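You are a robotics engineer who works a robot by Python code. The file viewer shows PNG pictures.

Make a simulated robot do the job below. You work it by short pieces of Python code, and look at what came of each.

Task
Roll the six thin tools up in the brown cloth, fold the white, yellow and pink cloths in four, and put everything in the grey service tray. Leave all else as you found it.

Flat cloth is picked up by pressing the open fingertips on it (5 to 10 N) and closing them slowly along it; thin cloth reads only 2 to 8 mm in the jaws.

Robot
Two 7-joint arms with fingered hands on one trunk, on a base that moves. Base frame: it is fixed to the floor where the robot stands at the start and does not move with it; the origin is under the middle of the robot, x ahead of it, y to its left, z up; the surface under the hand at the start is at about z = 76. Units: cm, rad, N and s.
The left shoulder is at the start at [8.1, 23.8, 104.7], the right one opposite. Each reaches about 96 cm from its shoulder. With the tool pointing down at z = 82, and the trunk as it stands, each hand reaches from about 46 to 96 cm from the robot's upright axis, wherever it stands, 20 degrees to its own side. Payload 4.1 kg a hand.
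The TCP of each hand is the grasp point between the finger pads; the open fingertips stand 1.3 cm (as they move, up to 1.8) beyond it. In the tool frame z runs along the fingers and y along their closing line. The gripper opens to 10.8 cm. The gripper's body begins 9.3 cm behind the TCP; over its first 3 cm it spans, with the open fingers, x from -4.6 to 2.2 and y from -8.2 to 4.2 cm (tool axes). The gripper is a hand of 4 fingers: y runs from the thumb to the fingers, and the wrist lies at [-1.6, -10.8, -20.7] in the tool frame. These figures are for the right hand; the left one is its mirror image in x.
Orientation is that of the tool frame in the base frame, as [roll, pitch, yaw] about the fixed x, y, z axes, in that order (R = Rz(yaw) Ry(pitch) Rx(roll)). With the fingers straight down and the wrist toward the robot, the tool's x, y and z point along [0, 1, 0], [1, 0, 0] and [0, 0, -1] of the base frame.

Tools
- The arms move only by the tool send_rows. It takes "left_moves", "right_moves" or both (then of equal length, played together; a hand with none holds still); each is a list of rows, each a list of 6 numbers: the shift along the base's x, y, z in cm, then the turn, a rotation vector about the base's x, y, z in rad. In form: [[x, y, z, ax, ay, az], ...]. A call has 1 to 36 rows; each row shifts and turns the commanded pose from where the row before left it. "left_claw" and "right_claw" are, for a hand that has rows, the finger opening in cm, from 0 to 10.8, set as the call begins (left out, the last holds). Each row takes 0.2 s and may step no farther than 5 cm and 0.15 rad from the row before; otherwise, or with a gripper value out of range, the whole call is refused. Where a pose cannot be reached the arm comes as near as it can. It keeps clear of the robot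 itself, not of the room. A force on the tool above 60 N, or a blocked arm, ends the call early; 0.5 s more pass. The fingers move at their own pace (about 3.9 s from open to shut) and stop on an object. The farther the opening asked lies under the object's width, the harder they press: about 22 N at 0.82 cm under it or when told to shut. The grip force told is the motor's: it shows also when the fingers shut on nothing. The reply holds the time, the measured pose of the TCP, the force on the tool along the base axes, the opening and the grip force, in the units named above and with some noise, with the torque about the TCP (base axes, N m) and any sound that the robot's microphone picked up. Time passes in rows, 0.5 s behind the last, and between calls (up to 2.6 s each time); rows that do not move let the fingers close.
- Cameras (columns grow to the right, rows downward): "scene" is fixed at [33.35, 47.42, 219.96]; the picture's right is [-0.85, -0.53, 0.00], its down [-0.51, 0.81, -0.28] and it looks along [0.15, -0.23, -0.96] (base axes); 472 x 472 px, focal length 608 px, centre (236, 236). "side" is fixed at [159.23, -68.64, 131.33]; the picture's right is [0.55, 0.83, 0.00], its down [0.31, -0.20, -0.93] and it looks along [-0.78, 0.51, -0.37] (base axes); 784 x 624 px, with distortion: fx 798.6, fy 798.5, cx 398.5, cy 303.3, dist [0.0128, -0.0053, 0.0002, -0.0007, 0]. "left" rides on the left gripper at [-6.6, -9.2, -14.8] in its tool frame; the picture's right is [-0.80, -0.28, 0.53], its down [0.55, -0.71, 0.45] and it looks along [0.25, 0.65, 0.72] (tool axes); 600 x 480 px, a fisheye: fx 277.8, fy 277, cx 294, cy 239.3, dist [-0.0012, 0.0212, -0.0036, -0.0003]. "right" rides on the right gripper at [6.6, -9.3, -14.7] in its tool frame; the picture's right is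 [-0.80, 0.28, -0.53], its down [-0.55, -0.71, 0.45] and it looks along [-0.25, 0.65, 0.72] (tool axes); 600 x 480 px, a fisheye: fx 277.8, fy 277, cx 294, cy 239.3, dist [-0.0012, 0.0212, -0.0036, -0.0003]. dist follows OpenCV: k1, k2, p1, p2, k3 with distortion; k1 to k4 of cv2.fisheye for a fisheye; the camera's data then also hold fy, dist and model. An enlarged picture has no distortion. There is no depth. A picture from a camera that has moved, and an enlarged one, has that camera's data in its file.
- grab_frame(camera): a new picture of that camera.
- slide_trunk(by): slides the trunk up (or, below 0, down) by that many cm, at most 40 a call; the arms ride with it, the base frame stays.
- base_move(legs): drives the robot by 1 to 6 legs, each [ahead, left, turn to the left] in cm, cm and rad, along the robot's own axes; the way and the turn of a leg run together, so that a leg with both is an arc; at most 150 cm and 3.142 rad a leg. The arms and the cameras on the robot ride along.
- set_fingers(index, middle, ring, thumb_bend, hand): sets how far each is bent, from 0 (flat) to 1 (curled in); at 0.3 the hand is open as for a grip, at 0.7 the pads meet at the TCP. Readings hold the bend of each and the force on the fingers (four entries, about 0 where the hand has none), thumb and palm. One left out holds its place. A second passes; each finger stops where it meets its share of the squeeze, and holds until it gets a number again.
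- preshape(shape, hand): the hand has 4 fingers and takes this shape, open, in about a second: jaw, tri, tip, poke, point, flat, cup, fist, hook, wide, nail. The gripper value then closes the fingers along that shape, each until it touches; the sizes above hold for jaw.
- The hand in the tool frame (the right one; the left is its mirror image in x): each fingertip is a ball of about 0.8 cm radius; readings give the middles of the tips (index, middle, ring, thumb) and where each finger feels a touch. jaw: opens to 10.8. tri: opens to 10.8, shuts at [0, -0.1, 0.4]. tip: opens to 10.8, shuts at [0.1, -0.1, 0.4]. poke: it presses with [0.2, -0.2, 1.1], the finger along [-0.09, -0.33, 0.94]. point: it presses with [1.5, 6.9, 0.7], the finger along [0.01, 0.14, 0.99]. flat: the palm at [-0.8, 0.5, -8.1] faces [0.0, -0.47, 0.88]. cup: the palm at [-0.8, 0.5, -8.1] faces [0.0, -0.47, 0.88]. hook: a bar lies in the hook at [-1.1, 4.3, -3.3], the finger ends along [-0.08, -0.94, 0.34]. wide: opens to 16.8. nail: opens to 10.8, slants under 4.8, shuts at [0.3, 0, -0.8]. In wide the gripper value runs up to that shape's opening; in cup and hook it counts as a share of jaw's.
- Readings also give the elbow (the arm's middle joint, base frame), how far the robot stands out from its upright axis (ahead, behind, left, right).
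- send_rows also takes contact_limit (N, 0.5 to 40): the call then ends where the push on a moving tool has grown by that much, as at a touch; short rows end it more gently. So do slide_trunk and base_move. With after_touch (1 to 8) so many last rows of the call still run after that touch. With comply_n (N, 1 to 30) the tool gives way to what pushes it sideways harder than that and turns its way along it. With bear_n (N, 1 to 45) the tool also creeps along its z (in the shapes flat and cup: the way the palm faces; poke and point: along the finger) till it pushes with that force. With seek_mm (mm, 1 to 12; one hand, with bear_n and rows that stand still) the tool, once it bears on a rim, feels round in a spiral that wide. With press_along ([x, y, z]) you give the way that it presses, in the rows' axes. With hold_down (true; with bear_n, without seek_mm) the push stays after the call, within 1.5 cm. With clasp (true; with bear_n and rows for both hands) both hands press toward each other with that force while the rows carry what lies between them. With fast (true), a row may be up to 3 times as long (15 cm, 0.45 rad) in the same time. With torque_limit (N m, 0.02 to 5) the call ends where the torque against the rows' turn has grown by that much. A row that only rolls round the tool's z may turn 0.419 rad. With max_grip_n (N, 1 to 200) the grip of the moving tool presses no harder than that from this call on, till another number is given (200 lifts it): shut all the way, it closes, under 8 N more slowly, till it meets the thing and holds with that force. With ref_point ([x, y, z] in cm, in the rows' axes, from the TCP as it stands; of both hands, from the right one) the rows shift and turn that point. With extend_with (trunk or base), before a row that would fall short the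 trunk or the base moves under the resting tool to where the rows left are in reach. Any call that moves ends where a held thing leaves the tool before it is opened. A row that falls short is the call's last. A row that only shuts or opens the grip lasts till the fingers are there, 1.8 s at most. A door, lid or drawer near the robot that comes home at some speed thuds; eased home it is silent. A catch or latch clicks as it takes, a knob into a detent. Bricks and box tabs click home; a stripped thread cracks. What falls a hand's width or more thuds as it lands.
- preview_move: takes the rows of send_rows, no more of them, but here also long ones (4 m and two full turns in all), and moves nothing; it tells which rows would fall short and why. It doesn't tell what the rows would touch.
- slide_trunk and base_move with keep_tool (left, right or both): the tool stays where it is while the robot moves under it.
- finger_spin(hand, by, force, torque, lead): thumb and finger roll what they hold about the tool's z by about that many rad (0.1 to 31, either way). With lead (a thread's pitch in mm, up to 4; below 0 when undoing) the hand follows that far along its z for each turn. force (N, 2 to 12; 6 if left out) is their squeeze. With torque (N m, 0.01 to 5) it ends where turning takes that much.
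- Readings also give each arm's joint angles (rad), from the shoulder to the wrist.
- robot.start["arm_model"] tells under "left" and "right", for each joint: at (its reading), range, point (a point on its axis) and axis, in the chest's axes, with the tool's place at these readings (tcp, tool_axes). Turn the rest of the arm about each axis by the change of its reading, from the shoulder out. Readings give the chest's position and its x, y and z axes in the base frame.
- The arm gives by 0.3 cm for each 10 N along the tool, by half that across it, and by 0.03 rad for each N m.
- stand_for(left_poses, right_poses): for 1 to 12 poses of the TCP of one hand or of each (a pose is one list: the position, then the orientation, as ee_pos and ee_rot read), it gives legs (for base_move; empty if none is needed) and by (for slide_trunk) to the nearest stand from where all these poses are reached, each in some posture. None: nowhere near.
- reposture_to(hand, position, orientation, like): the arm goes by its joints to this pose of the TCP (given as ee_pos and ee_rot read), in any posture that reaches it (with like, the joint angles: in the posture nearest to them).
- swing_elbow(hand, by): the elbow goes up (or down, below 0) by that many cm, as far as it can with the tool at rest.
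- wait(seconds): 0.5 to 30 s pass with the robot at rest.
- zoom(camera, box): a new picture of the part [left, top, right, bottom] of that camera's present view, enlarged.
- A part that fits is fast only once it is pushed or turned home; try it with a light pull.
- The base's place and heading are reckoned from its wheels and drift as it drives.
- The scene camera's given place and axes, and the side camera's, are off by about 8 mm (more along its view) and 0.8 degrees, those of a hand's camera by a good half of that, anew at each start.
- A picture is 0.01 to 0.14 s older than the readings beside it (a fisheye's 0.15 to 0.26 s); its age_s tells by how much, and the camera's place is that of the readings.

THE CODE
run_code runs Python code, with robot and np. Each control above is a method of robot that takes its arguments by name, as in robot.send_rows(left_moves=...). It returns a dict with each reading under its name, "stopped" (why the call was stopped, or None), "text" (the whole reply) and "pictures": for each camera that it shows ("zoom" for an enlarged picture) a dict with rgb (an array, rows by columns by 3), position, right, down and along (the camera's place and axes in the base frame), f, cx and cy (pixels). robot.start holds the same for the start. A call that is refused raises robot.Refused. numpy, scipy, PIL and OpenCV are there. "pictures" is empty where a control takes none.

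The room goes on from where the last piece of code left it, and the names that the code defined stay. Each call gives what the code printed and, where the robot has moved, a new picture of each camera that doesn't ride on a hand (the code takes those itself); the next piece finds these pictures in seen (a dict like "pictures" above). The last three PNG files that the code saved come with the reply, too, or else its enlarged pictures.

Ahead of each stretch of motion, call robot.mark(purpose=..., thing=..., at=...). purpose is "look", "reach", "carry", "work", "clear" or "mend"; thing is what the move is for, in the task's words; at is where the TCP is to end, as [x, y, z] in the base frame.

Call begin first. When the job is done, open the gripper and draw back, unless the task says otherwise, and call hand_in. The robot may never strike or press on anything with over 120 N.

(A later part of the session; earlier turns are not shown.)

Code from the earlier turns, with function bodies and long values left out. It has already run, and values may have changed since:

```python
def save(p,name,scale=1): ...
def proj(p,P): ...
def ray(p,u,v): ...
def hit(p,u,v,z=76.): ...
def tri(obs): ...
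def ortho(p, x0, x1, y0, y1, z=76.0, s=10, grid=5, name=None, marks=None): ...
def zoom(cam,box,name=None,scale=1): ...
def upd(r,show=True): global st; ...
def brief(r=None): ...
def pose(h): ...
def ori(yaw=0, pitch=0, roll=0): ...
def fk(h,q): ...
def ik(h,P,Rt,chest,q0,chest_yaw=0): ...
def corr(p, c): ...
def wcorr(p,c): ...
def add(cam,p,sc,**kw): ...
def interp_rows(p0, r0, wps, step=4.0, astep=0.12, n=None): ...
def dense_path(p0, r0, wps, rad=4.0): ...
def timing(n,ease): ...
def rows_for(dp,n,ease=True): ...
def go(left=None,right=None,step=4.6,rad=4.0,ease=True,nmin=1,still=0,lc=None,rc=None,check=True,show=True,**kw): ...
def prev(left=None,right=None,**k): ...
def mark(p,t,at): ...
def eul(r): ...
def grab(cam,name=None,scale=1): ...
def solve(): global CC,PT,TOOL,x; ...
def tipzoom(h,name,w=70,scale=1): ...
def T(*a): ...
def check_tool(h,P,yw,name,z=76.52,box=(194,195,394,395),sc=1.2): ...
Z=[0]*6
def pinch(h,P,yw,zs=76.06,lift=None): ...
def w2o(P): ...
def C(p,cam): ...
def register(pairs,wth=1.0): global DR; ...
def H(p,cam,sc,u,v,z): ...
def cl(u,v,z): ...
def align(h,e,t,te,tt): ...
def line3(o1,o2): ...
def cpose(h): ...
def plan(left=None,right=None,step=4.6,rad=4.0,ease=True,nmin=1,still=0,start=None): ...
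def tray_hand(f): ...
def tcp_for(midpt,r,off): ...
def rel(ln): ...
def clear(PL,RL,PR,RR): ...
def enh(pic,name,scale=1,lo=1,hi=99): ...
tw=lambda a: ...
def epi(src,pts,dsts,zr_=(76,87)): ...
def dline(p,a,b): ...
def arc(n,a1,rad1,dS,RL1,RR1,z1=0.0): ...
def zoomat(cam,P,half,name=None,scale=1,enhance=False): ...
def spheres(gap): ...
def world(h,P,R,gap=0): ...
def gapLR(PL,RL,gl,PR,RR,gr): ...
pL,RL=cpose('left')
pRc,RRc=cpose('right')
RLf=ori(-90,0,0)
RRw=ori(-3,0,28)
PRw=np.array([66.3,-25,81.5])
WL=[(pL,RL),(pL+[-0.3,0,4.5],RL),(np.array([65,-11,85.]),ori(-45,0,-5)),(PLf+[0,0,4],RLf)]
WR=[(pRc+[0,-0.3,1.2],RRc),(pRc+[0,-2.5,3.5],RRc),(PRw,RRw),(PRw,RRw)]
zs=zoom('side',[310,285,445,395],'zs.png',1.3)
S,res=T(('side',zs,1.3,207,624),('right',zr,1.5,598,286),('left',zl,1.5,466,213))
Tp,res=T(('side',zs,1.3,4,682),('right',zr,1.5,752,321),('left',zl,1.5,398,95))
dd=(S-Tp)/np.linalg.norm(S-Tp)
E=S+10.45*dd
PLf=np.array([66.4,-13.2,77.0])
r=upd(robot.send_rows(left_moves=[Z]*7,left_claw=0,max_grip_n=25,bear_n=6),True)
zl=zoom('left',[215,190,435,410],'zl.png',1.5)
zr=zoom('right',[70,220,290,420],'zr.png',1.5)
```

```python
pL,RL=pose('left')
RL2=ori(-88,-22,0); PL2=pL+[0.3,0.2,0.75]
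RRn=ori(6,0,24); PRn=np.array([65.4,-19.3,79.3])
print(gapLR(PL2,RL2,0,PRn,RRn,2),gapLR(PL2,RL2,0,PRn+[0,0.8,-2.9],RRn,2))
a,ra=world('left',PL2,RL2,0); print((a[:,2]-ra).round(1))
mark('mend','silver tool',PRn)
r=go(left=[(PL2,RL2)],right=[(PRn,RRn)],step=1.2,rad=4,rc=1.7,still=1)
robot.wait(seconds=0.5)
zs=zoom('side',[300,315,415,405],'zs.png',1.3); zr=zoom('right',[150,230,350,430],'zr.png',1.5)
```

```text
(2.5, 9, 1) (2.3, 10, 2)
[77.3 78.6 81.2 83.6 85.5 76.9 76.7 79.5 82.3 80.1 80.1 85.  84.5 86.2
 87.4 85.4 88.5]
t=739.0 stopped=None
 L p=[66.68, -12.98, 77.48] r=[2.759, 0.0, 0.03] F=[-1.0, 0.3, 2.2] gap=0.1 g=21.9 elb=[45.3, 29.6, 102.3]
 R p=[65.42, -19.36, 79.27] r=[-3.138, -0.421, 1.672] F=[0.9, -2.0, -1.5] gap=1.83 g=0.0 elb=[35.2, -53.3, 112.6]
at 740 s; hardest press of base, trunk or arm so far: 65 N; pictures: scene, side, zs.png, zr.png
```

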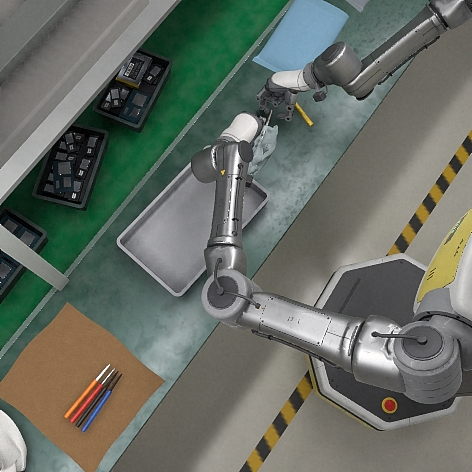

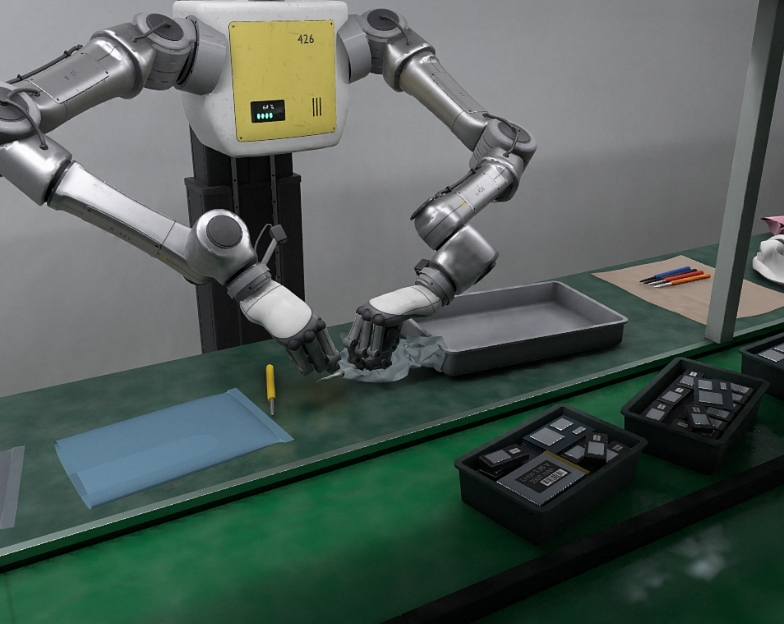

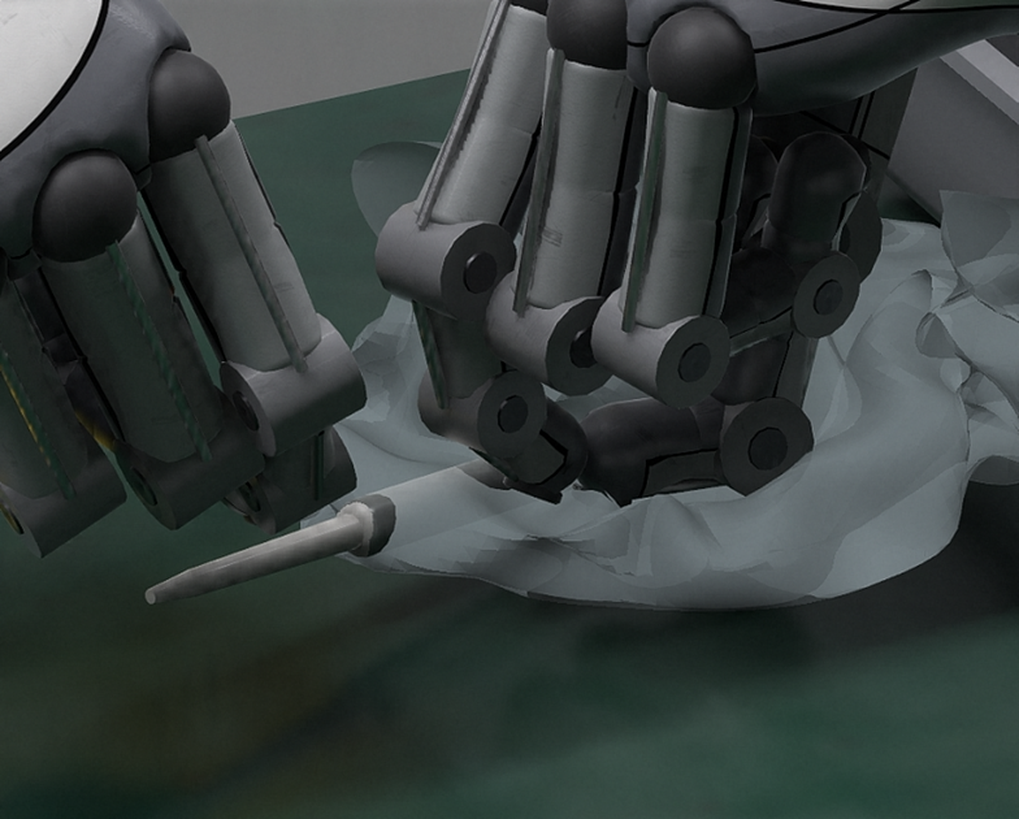

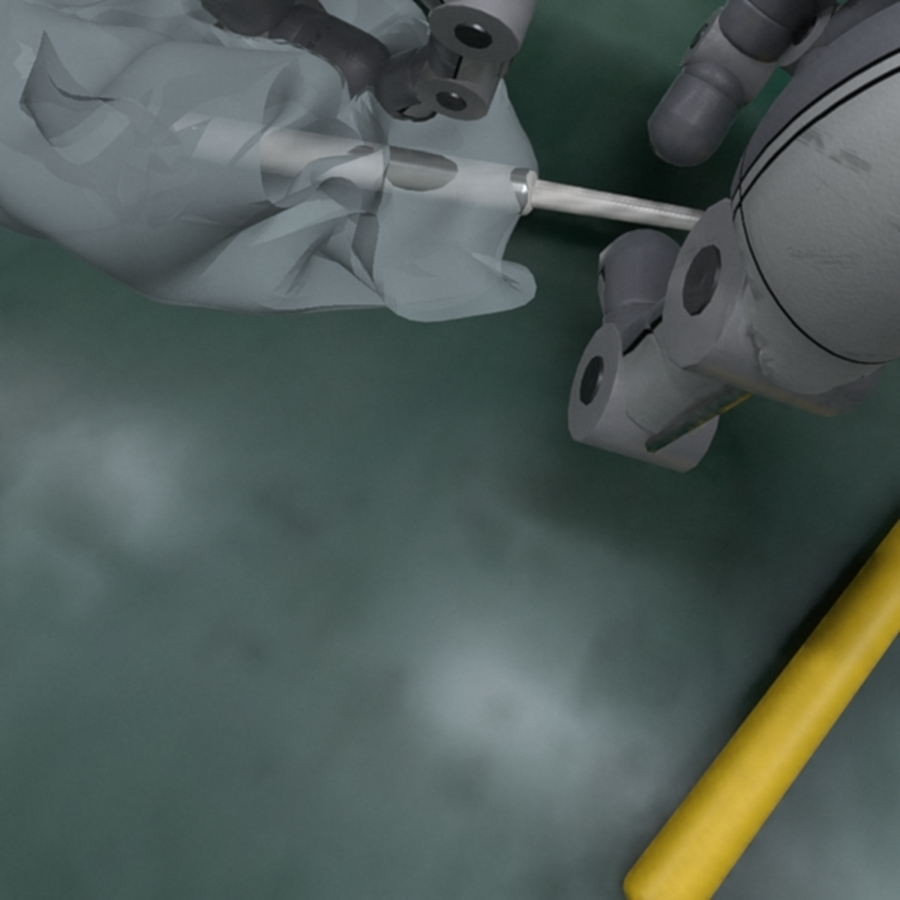

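```python
S,res=T(('side',zs,1.3,365,525),('right',zr,1.5,532,193)); print(S,res)
ln=line3(('side',zs,1.3,(365,525),(150,597)),('right',zr,1.5,(532,193),(700,220))); print(ln)
p0,dv=ln; dv=dv if dv[1]>0 else -dv; dd=dv; az=np.degrees(np.arctan2(dd[1],dd[0])); print(az)
Sx=p0+np.dot(S-p0,dd)*dd; Pp=Sx-1.6*dd; RRn=ori(az-90-3,0,22); PRn=Pp-RRn.apply([0.3,-0.15,-0.42]); print(Sx,Pp,PRn)
pL,RL=pose('left'); print(gapLR(pL,RL,0,PRn,RRn,1.8))
mark('mend','silver tool',PRn)
r=go(right=[(PRn,RRn)],step=0.6,still=1)
zr=zoom('right',[200,220,370,390],'a.png',1.2)
r=upd(robot.send_rows(right_moves=[Z]*6,right_claw=0,max_grip_n=25),True)
print(r.get('right_finger forces'), r.get('right_touch'))
robot.wait(seconds=0.5)
zs=zoom('side',[300,315,415,405],'zs.png',1.3); zr=zoom('right',[150,200,350,400],'zr.png',1.5)
```

```text
[ 65.71 -16.6   77.63] [0.15 0.15]
plane angle 89.0
(array([ 65.24191897, -15.1552228 ,  77.45046869]), array([ 0.25357286, -0.96263762,  0.09502429]))
104.75732085945016
[ 65.62901047 -16.62473665  77.59552795] [ 66.03472705 -18.16495684  77.74756681] [ 66.20619916 -18.25267732  77.24576761]
(1.5, 10, 2)
t=742.1 stopped=None
 L p=[66.7, -12.95, 77.48] r=[2.759, 0.0, 0.031] F=[-1.1, 0.2, 2.3] gap=0.02 g=22.1 elb=[45.3, 29.6, 102.3]
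 R p=[66.18, -18.27, 77.29] r=[-3.14, -0.388, 1.771] F=[0.9, -1.3, 0.0] gap=1.83 g=0.1 elb=[37.0, -51.8, 112.2]
t=744.7 stopped=None
 L p=[66.69, -12.95, 77.48] r=[2.759, 0.0, 0.031] F=[-0.5, 0.5, 2.0] gap=0.0 g=22.2 elb=[45.3, 29.6, 102.3]
 R p=[66.17, -18.27, 77.31] r=[-3.14, -0.388, 1.771] F=[0.7, -1.6, 0.1] gap=0.0 g=9.6 elb=[37.0, -51.8, 112.2]
[10.5, 0.0, 0.1, 0.0, 9.7, 0.1] [[-0.19, 0.6, 0.0], None, None, [-0.21, 0.1, -0.03]]
at 746 s; hardest press of base, trunk or arm so far: 65 N; pictures: scene, side, a.png, zs.png, zr.png
```

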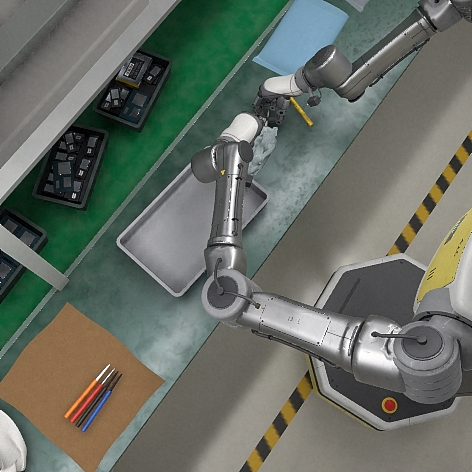

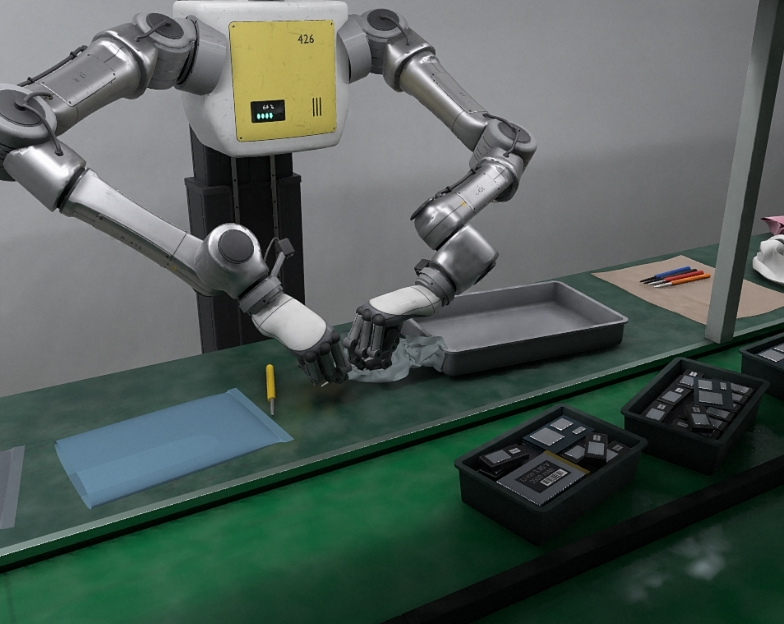

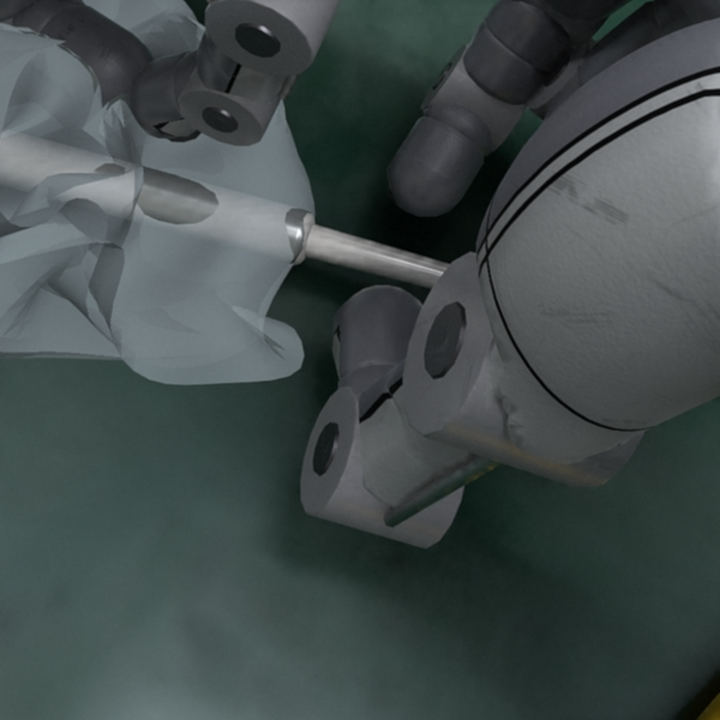

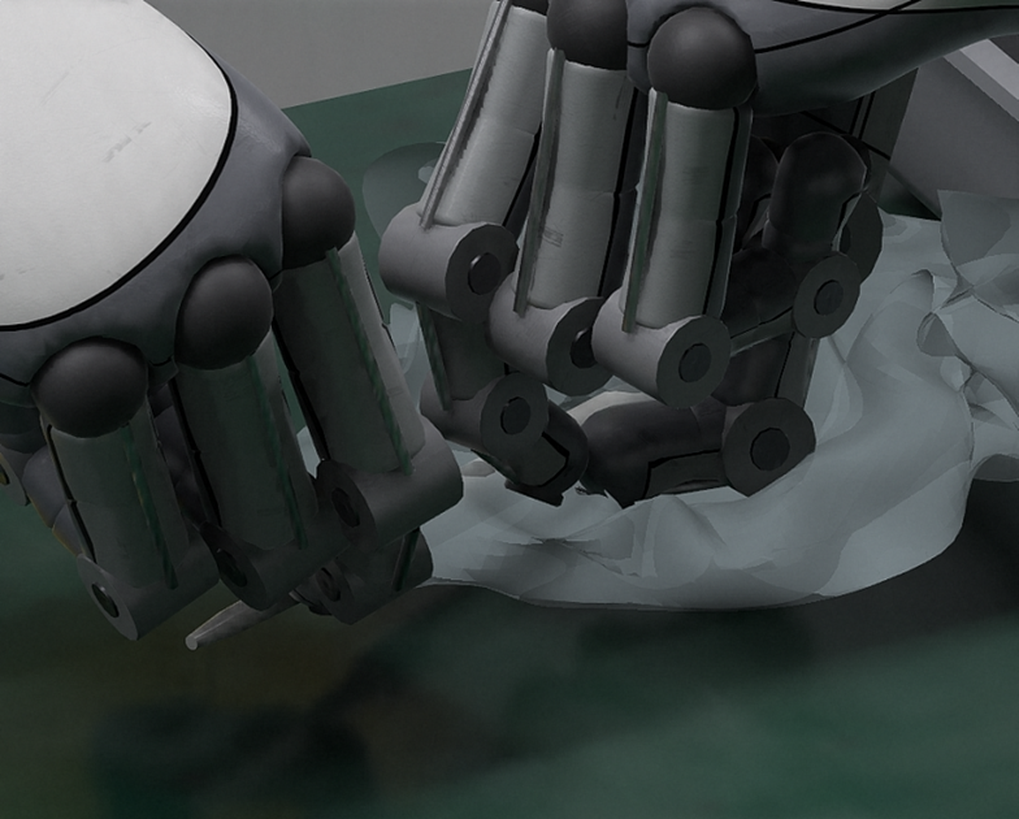

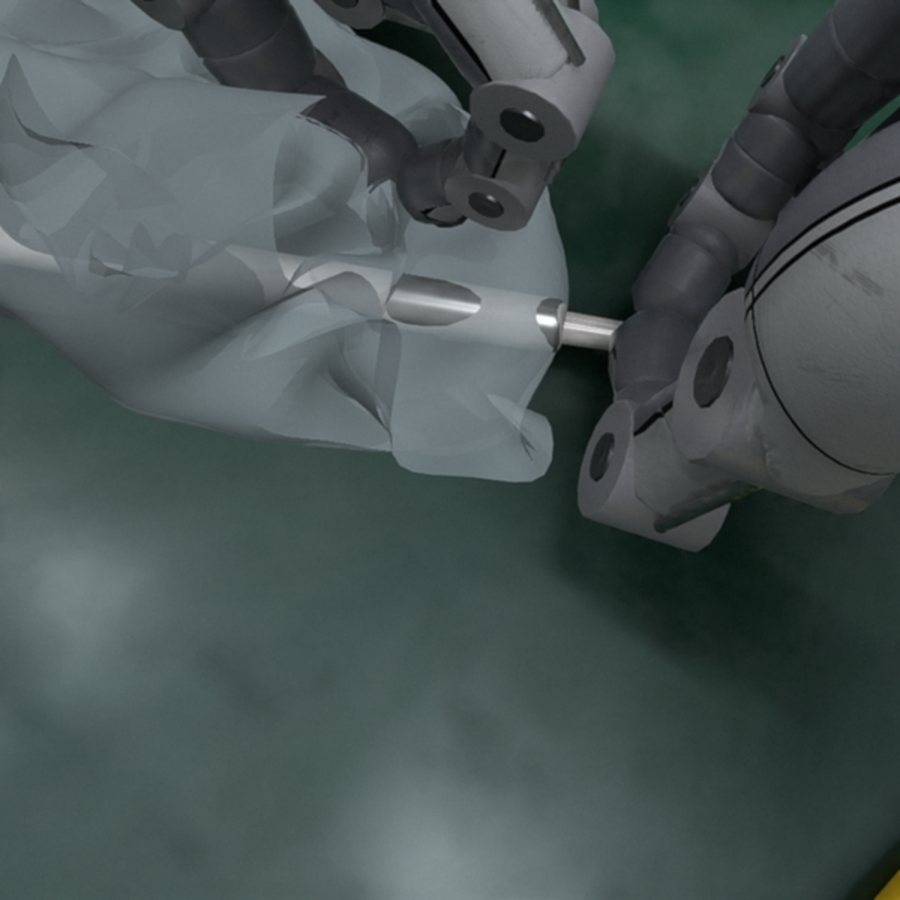

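```python
pL,RL=cpose('left'); pRc,RRc=cpose('right')
offL=RL.apply([-0.25,-0.2,-0.6]); S1=np.array([65.65,-16.65,76.9])
dirv=np.array([0.5,0.42,0.757])
PRn=pRc+[0,0,-0.6]
WL=[(S1+np.array([1.5,2.6,2.4])-offL,RL),(S1+5.0*dirv-offL,RL),(S1+7.0*dirv-offL,RL)]
print([gapLR(*a,0,PRn,RRc,0) for a in WL])
mark('mend','grey sleeve',WL[-1][0])
r=go(left=WL,right=[(PRn,None)]*3,step=0.45,still=2,contact_limit=13,ease=False,rc=0,lc=0)
print(r.get('right_finger forces'), r.get('right_touch'))
r=upd(robot.wait(seconds=0.5),True)
zs=zoom('side',[300,295,435,405],'zs.png',1.3); zr=zoom('right',[110,140,350,380],'zr.png',1.5); zl=zoom('left',[215,170,435,390],'zl.png',1.5)
```

```text
[(1.0, 10, 2), (0.6, 9, 3), (1.8, 1, 3)]
t=749.6 stopped=None
 L p=[69.4, -14.14, 81.44] r=[2.758, 0.0, 0.03] F=[-2.6, 0.0, -3.3] gap=0.0 g=22.0 elb=[46.8, 27.9, 104.8]
 R p=[66.26, -18.23, 76.79] r=[-3.142, -0.388, 1.771] F=[2.9, -0.6, 2.5] gap=0.0 g=21.8 elb=[37.0, -51.7, 111.7]
[0.0, 0.0, 0.0, 0.1, 0.0, 0.0] None
t=750.1 stopped=None
 L p=[69.42, -14.14, 81.46] r=[2.758, 0.0, 0.03] F=[-3.1, 0.5, -3.7] gap=0.0 g=21.8 elb=[46.8, 27.9, 104.8]
 R p=[66.26, -18.22, 76.79] r=[-3.142, -0.388, 1.771] F=[2.9, -0.7, 2.6] gap=0.0 g=22.2 elb=[37.0, -51.7, 111.7]
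at 751 s; hardest press of base, trunk or arm so far: 65 N; pictures: scene, side, zs.png, zr.png, zl.png
```

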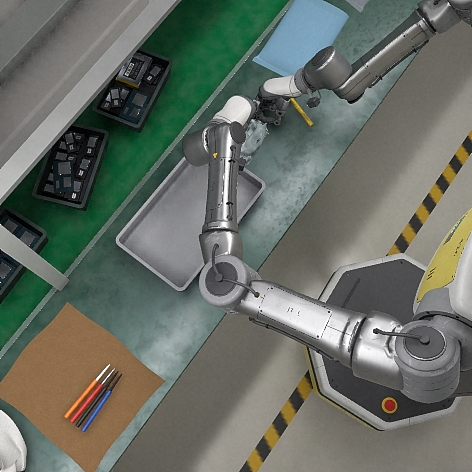

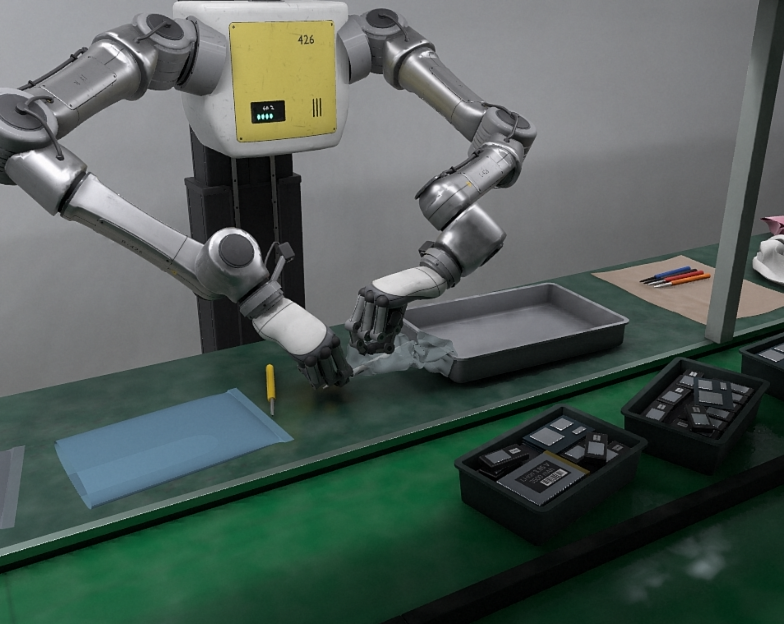

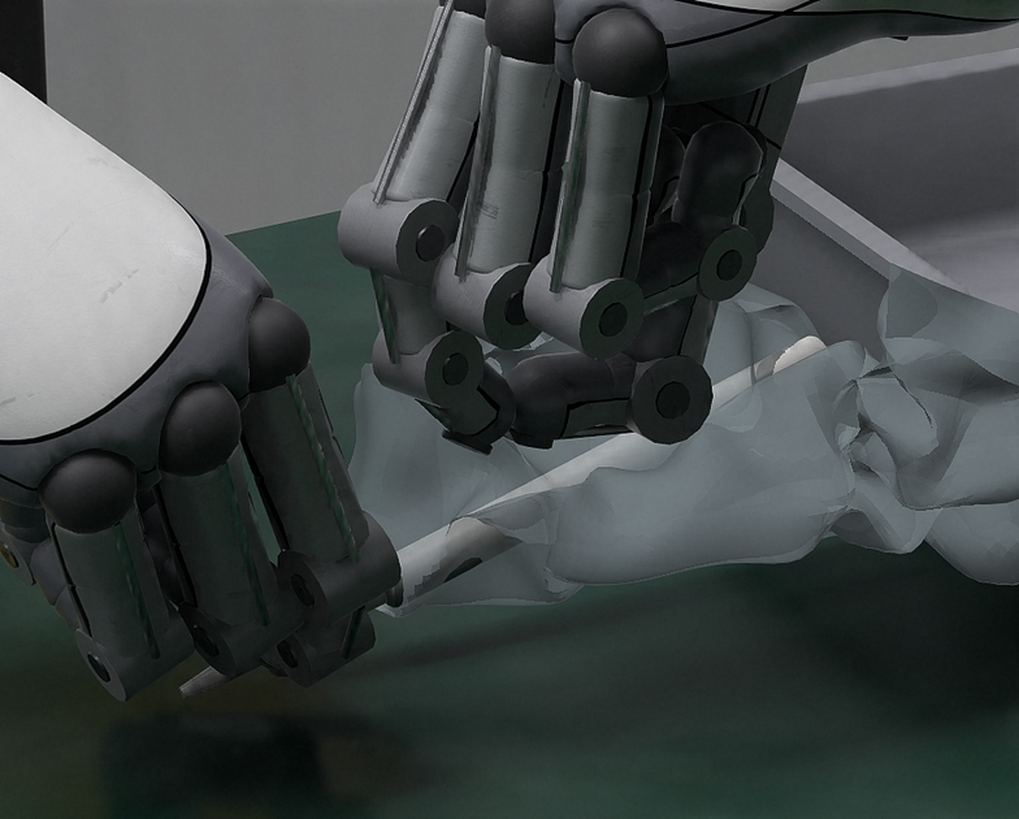

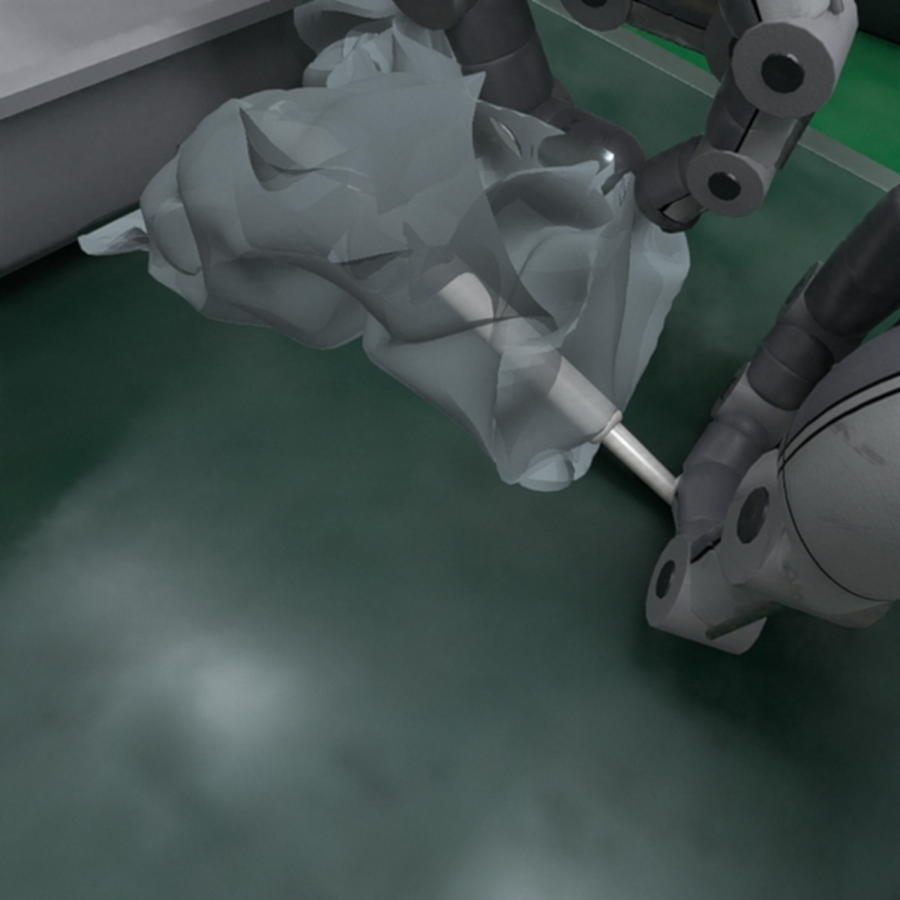

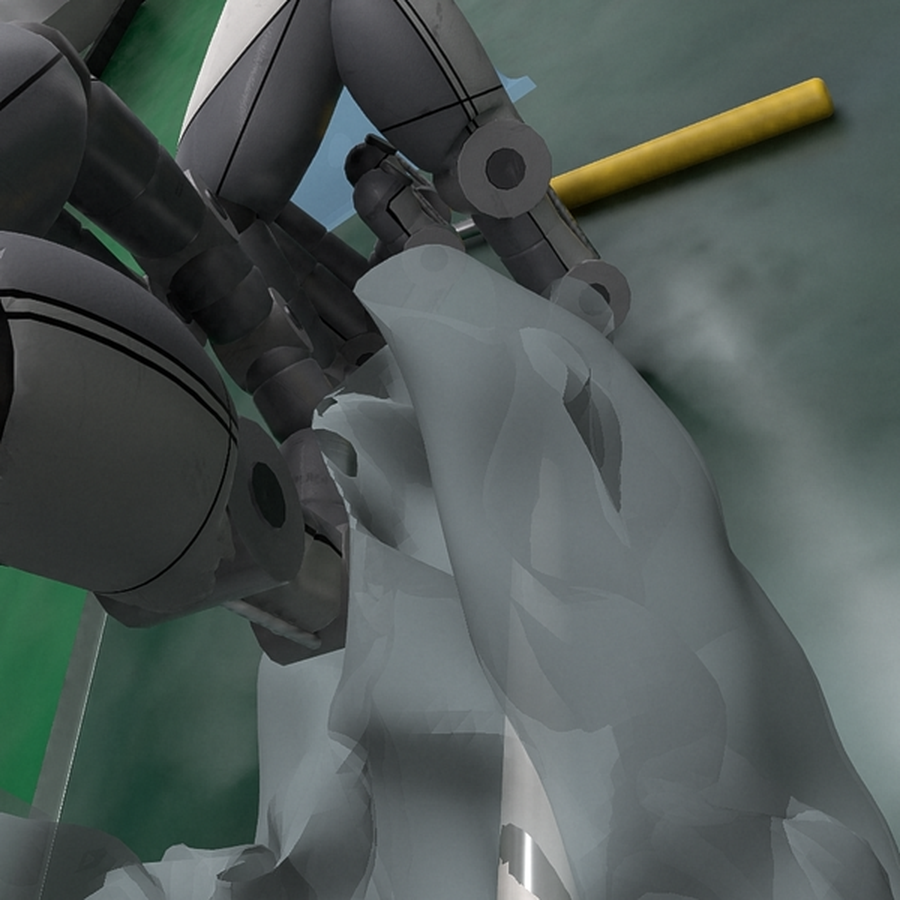

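```python
pL,RL=cpose('left'); pRc,RRc=cpose('right')
PL2=np.array([68.6,-12.9,77.5]); RRn=ori(-5,0,20); PRn=np.array([66.8,-19.6,79.0])
print(gapLR(PL2,RL,0,PRn,RRn,1.8))
mark('mend','silver tool',PRn)
r=go(left=[(pL+[-0.1,0.3,-0.8],None),(PL2,None)],right=[(pRc+[0,-0.6,1.6],None),(PRn,RRn)],step=0.8,rad=4,rc=1.7,still=1)
robot.wait(seconds=0.5)
zs=zoom('side',[310,315,425,405],'zs.png',1.3); zr=zoom('right',[130,190,350,410],'zr.png',1.5)
```

```text
(3.3, 9, 1)
t=754.8 stopped=None
 L p=[68.61, -12.87, 77.75] r=[2.759, 0.0, 0.031] F=[-0.1, -1.4, 4.3] gap=0.0 g=22.2 elb=[45.6, 28.2, 102.5]
 R p=[66.77, -19.66, 78.83] r=[3.138, -0.344, 1.49] F=[0.4, -0.5, -1.5] gap=1.63 g=0.1 elb=[36.1, -52.2, 111.2]
at 756 s; hardest press of base, trunk or arm so far: 65 N; pictures: scene, side, zs.png, zr.png
```

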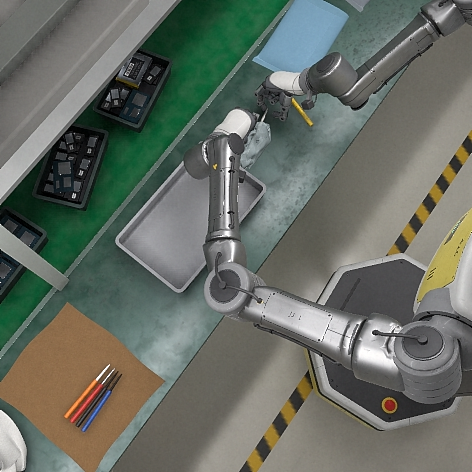

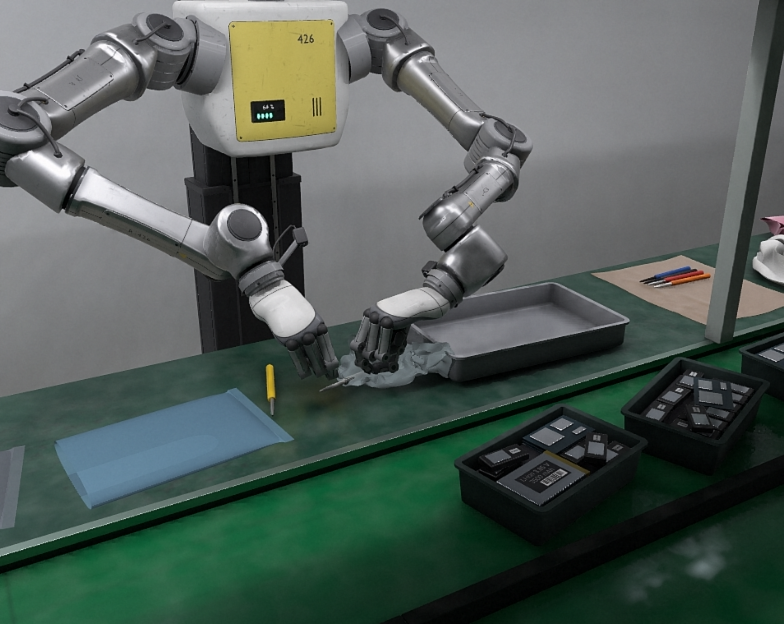

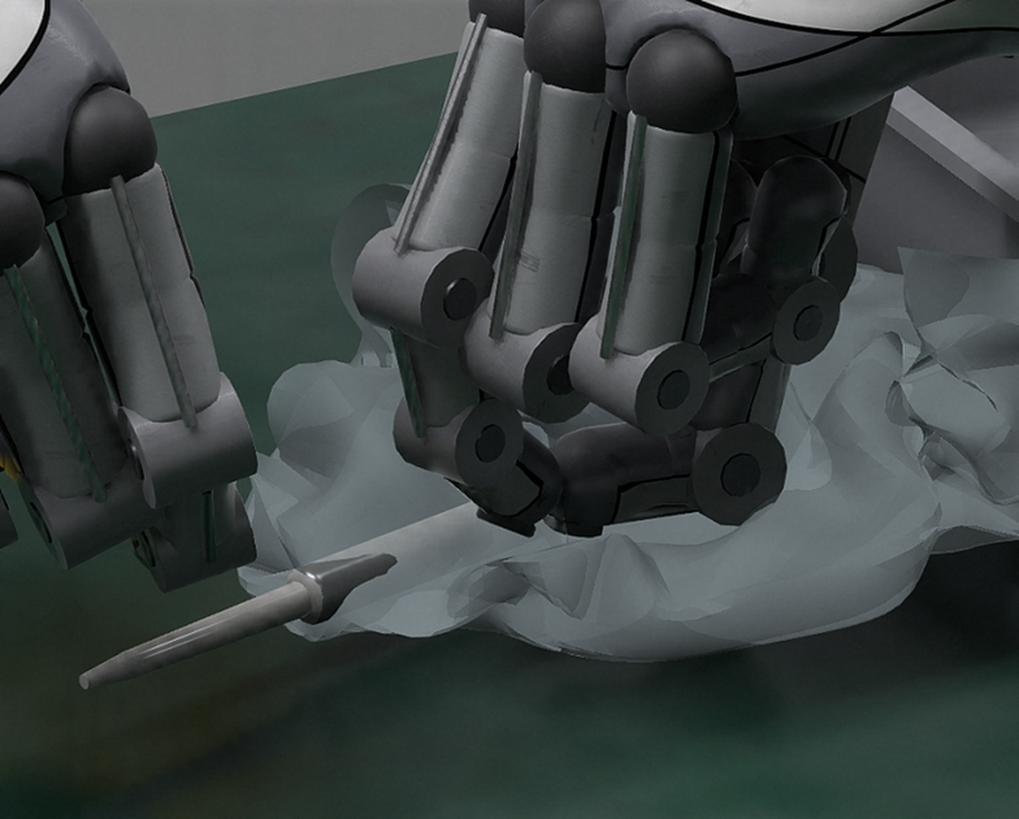

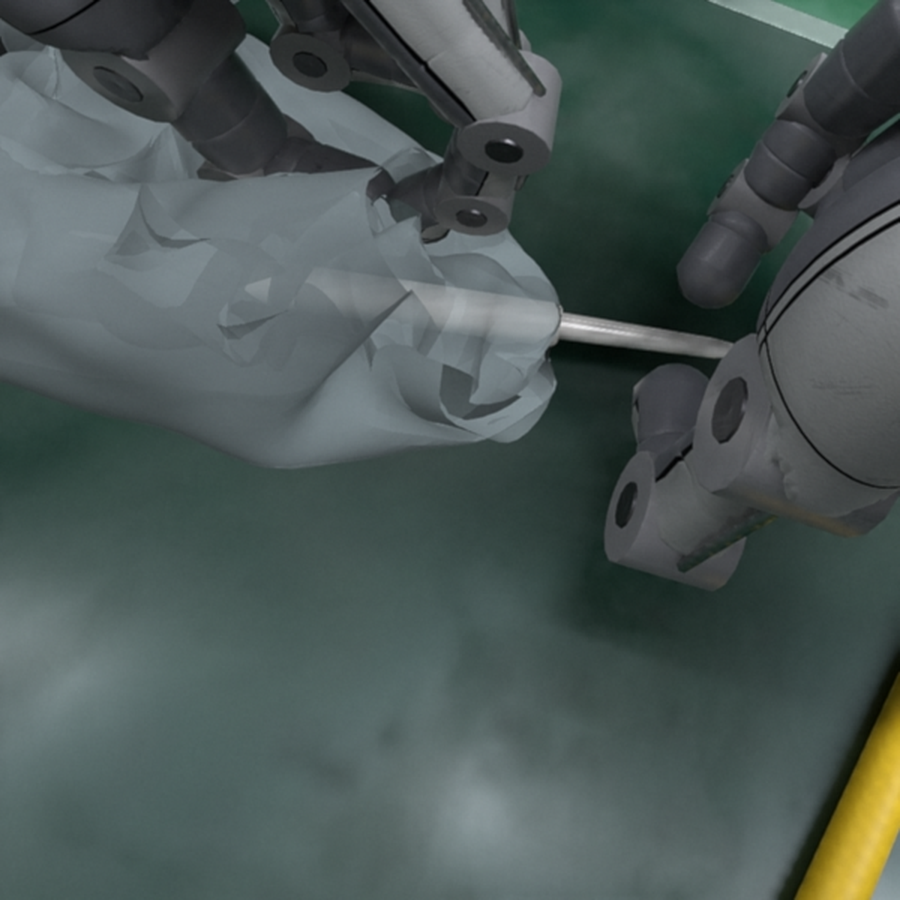

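```python
S,res=T(('side',zs,1.3,308,594),('right',zr,1.5,560,324)); print(S,res)
ln=line3(('side',zs,1.3,(308,594),(85,680)),('right',zr,1.5,(560,324),(728,351))); print(ln)
p0,dv=ln; dd=dv if dv[1]>0 else -dv; az=np.degrees(np.arctan2(dd[1],dd[0])); print(az)
Sx=p0+np.dot(S-p0,dd)*dd; Pp=Sx-1.7*dd; RRn=ori(az-90-3,0,17); PRn=Pp-RRn.apply([0.25,0.0,-0.3]); print(Sx,Pp,PRn)
PRn[2]=76.35
pL,RL=pose('left'); print(gapLR(pL,RL,0,PRn,RRn,1.7))
mark('mend','silver tool',PRn)
r=go(right=[(PRn+[0,0,1.6],RRn),(PRn,RRn)],step=0.6,still=1)
r=upd(robot.send_rows(right_moves=[Z]*2,bear_n=4,press_along=[0,0,-1]),True)
r=upd(robot.send_rows(right_moves=[Z]*7,right_claw=0,max_grip_n=25,bear_n=5,press_along=[0,0,-1]),True)
print(r.get('right_finger forces'), r.get('right_touch'))
r=upd(robot.send_rows(right_moves=[Z]*5,bear_n=18,press_along=[0,0,-1],hold_down=True),True)
print(r.get('right_finger forces'), r.get('right_touch'))
zs=zoom('side',[310,315,425,405],'zs.png',1.3); zr=zoom('right',[130,190,350,410],'zr.png',1.5)
```

```text
[ 67.43 -16.9   77.21] [0.09 0.09]
plane angle 86.0
(array([ 67.03958699, -14.82268047,  77.16572016]), array([ 0.1673117 , -0.98588967,  0.00532476]))
99.63169037396644
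[ 67.39321104 -16.90642169  77.17697437] [ 67.67764093 -18.58243413  77.18602646] [ 67.69512152 -18.73278603  76.8260421 ]
(2.3, 10, 2)
t=759.1 stopped=None
 L p=[68.61, -12.84, 77.73] r=[2.759, 0.0, 0.031] F=[-0.3, -1.1, 3.8] gap=0.0 g=21.8 elb=[45.6, 28.2, 102.5]
 R p=[67.72, -18.71, 76.4] r=[3.142, -0.304, 1.681] F=[1.6, -0.3, 0.6] gap=1.63 g=0.1 elb=[37.8, -50.7, 111.1]
t=760.0 stopped=None
 L p=[68.61, -12.85, 77.74] r=[2.759, 0.0, 0.031] F=[-0.3, -1.0, 3.8] gap=0.0 g=22.1 elb=[45.6, 28.2, 102.5]
 R p=[67.72, -18.63, 76.14] r=[3.142, -0.304, 1.681] F=[2.2, 0.0, 0.2] gap=1.63 g=0.0 elb=[37.8, -50.7, 110.8]
t=763.3 stopped=None
 L p=[68.56, -12.87, 77.7] r=[2.759, 0.0, 0.031] F=[0.3, 0.0, 2.6] gap=0.0 g=22.1 elb=[45.6, 28.2, 102.4]
 R p=[67.78, -18.67, 75.79] r=[3.14, -0.304, 1.681] F=[2.9, 0.0, 4.5] gap=0.0 g=22.0 elb=[37.7, -50.6, 110.5]
[0.0, 0.0, 0.1, 0.0, 0.1, 0.0] None
t=764.9 stopped=None
 L p=[68.5, -12.84, 77.73] r=[2.758, 0.0, 0.031] F=[0.8, 0.3, 3.1] gap=0.0 g=21.9 elb=[45.6, 28.1, 102.4]
 R p=[67.82, -18.66, 75.7] r=[3.141, -0.302, 1.683] F=[0.6, 0.7, 16.7] gap=0.15 g=22.2 elb=[37.9, -50.5, 110.5]
[0.0, 0.0, 0.0, 0.0, 0.0, 0.0] None
at 765 s; hardest press of base, trunk or arm so far: 65 N; pictures: scene, side, zs.png, zr.png
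```

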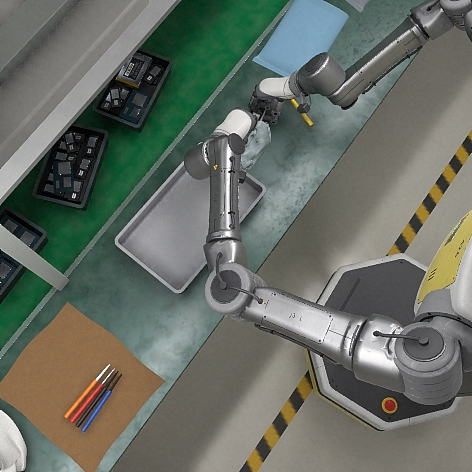

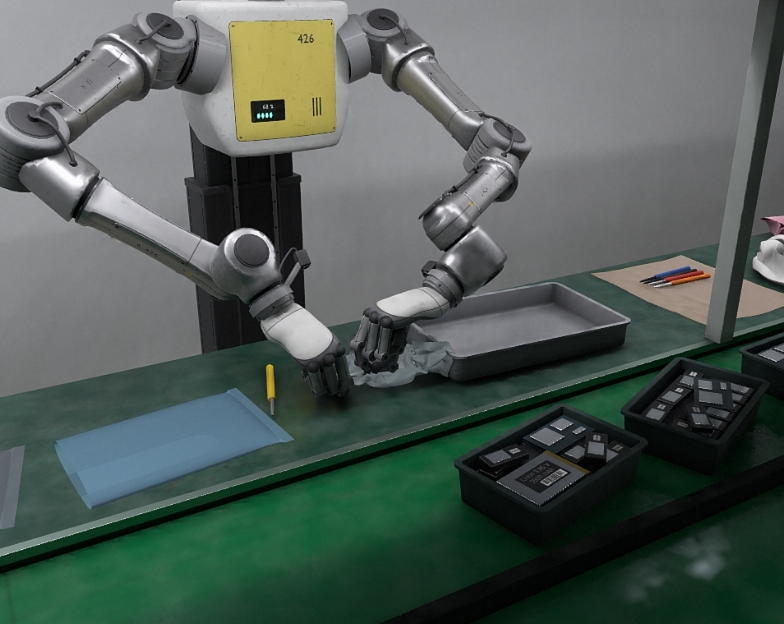

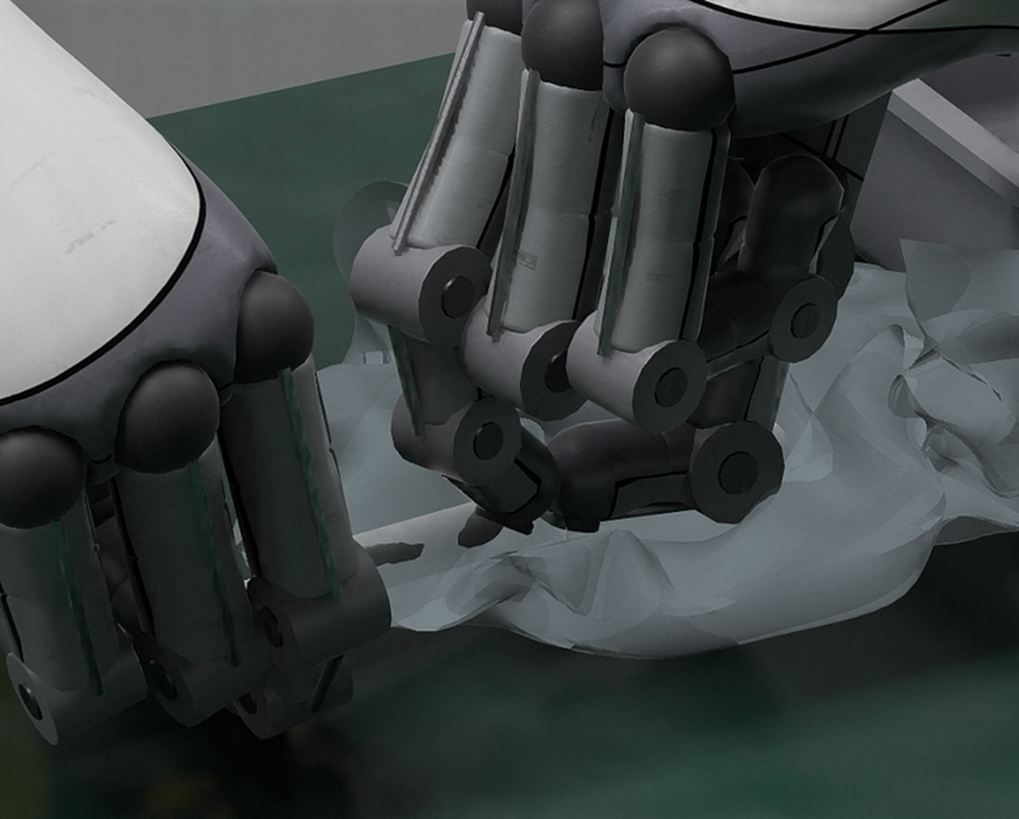

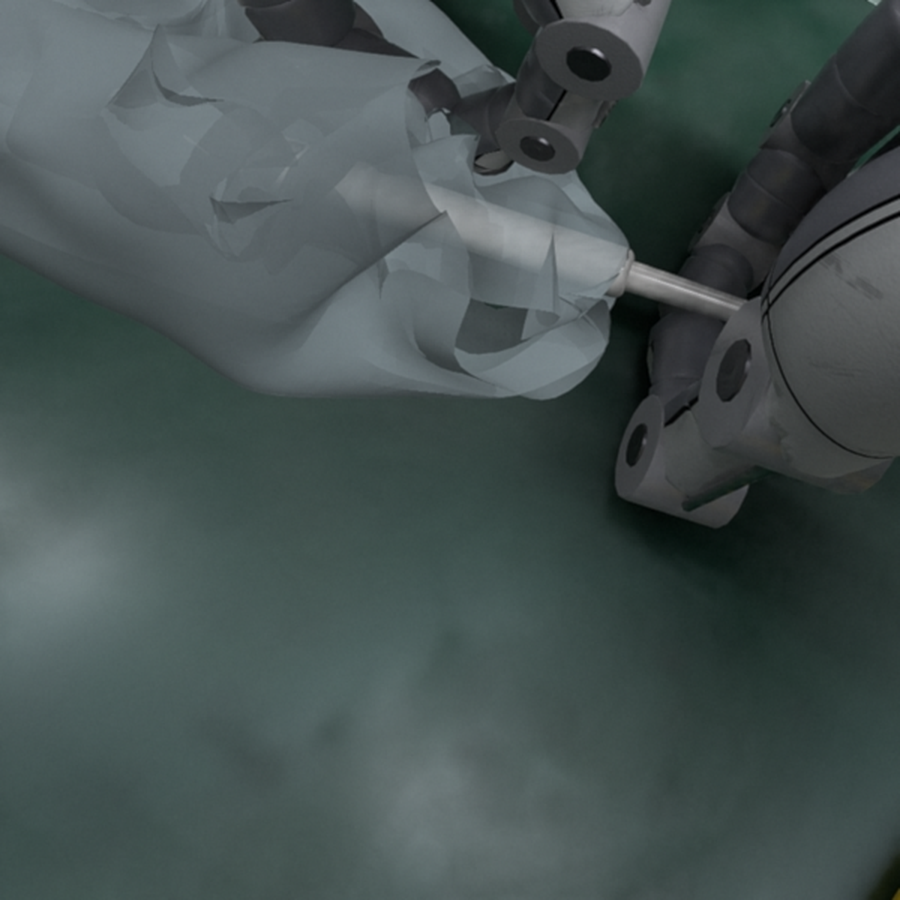

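```python
pR,RR=pose('right')
mark('mend','silver tool',PRn)
r=go(right=[(np.array([pR[0]-0.05,pR[1],76.3]),None)],step=0.4,rc=1.7,nmin=3)
r=go(right=[(np.array([67.7,-18.7,76.7]),RRn)],step=0.4,still=1)
zs=zoom('side',[310,315,425,405],'zs.png',1.3); zr=zoom('right',[180,220,360,400],'zr.png',1.5)
```

```text
t=767.0 stopped=None
 L p=[68.56, -12.88, 77.71] r=[2.759, 0.0, 0.031] F=[0.0, 0.8, 1.8] gap=0.0 g=22.2 elb=[45.6, 28.2, 102.4]
 R p=[67.65, -18.75, 76.34] r=[-3.138, -0.302, 1.681] F=[2.0, -0.7, -1.7] gap=1.97 g=0.1 elb=[37.7, -50.8, 111.0]
t=767.9 stopped=None
 L p=[68.57, -12.88, 77.68] r=[2.759, 0.0, 0.031] F=[-0.1, 0.9, 1.6] gap=0.0 g=22.0 elb=[45.6, 28.2, 102.4]
 R p=[67.71, -18.69, 76.72] r=[-3.14, -0.297, 1.691] F=[1.3, -1.0, -1.7] gap=1.77 g=0.0 elb=[37.8, -50.79, 111.3]
at 768 s; hardest press of base, trunk or arm so far: 65 N; pictures: scene, side, zs.png, zr.png
```

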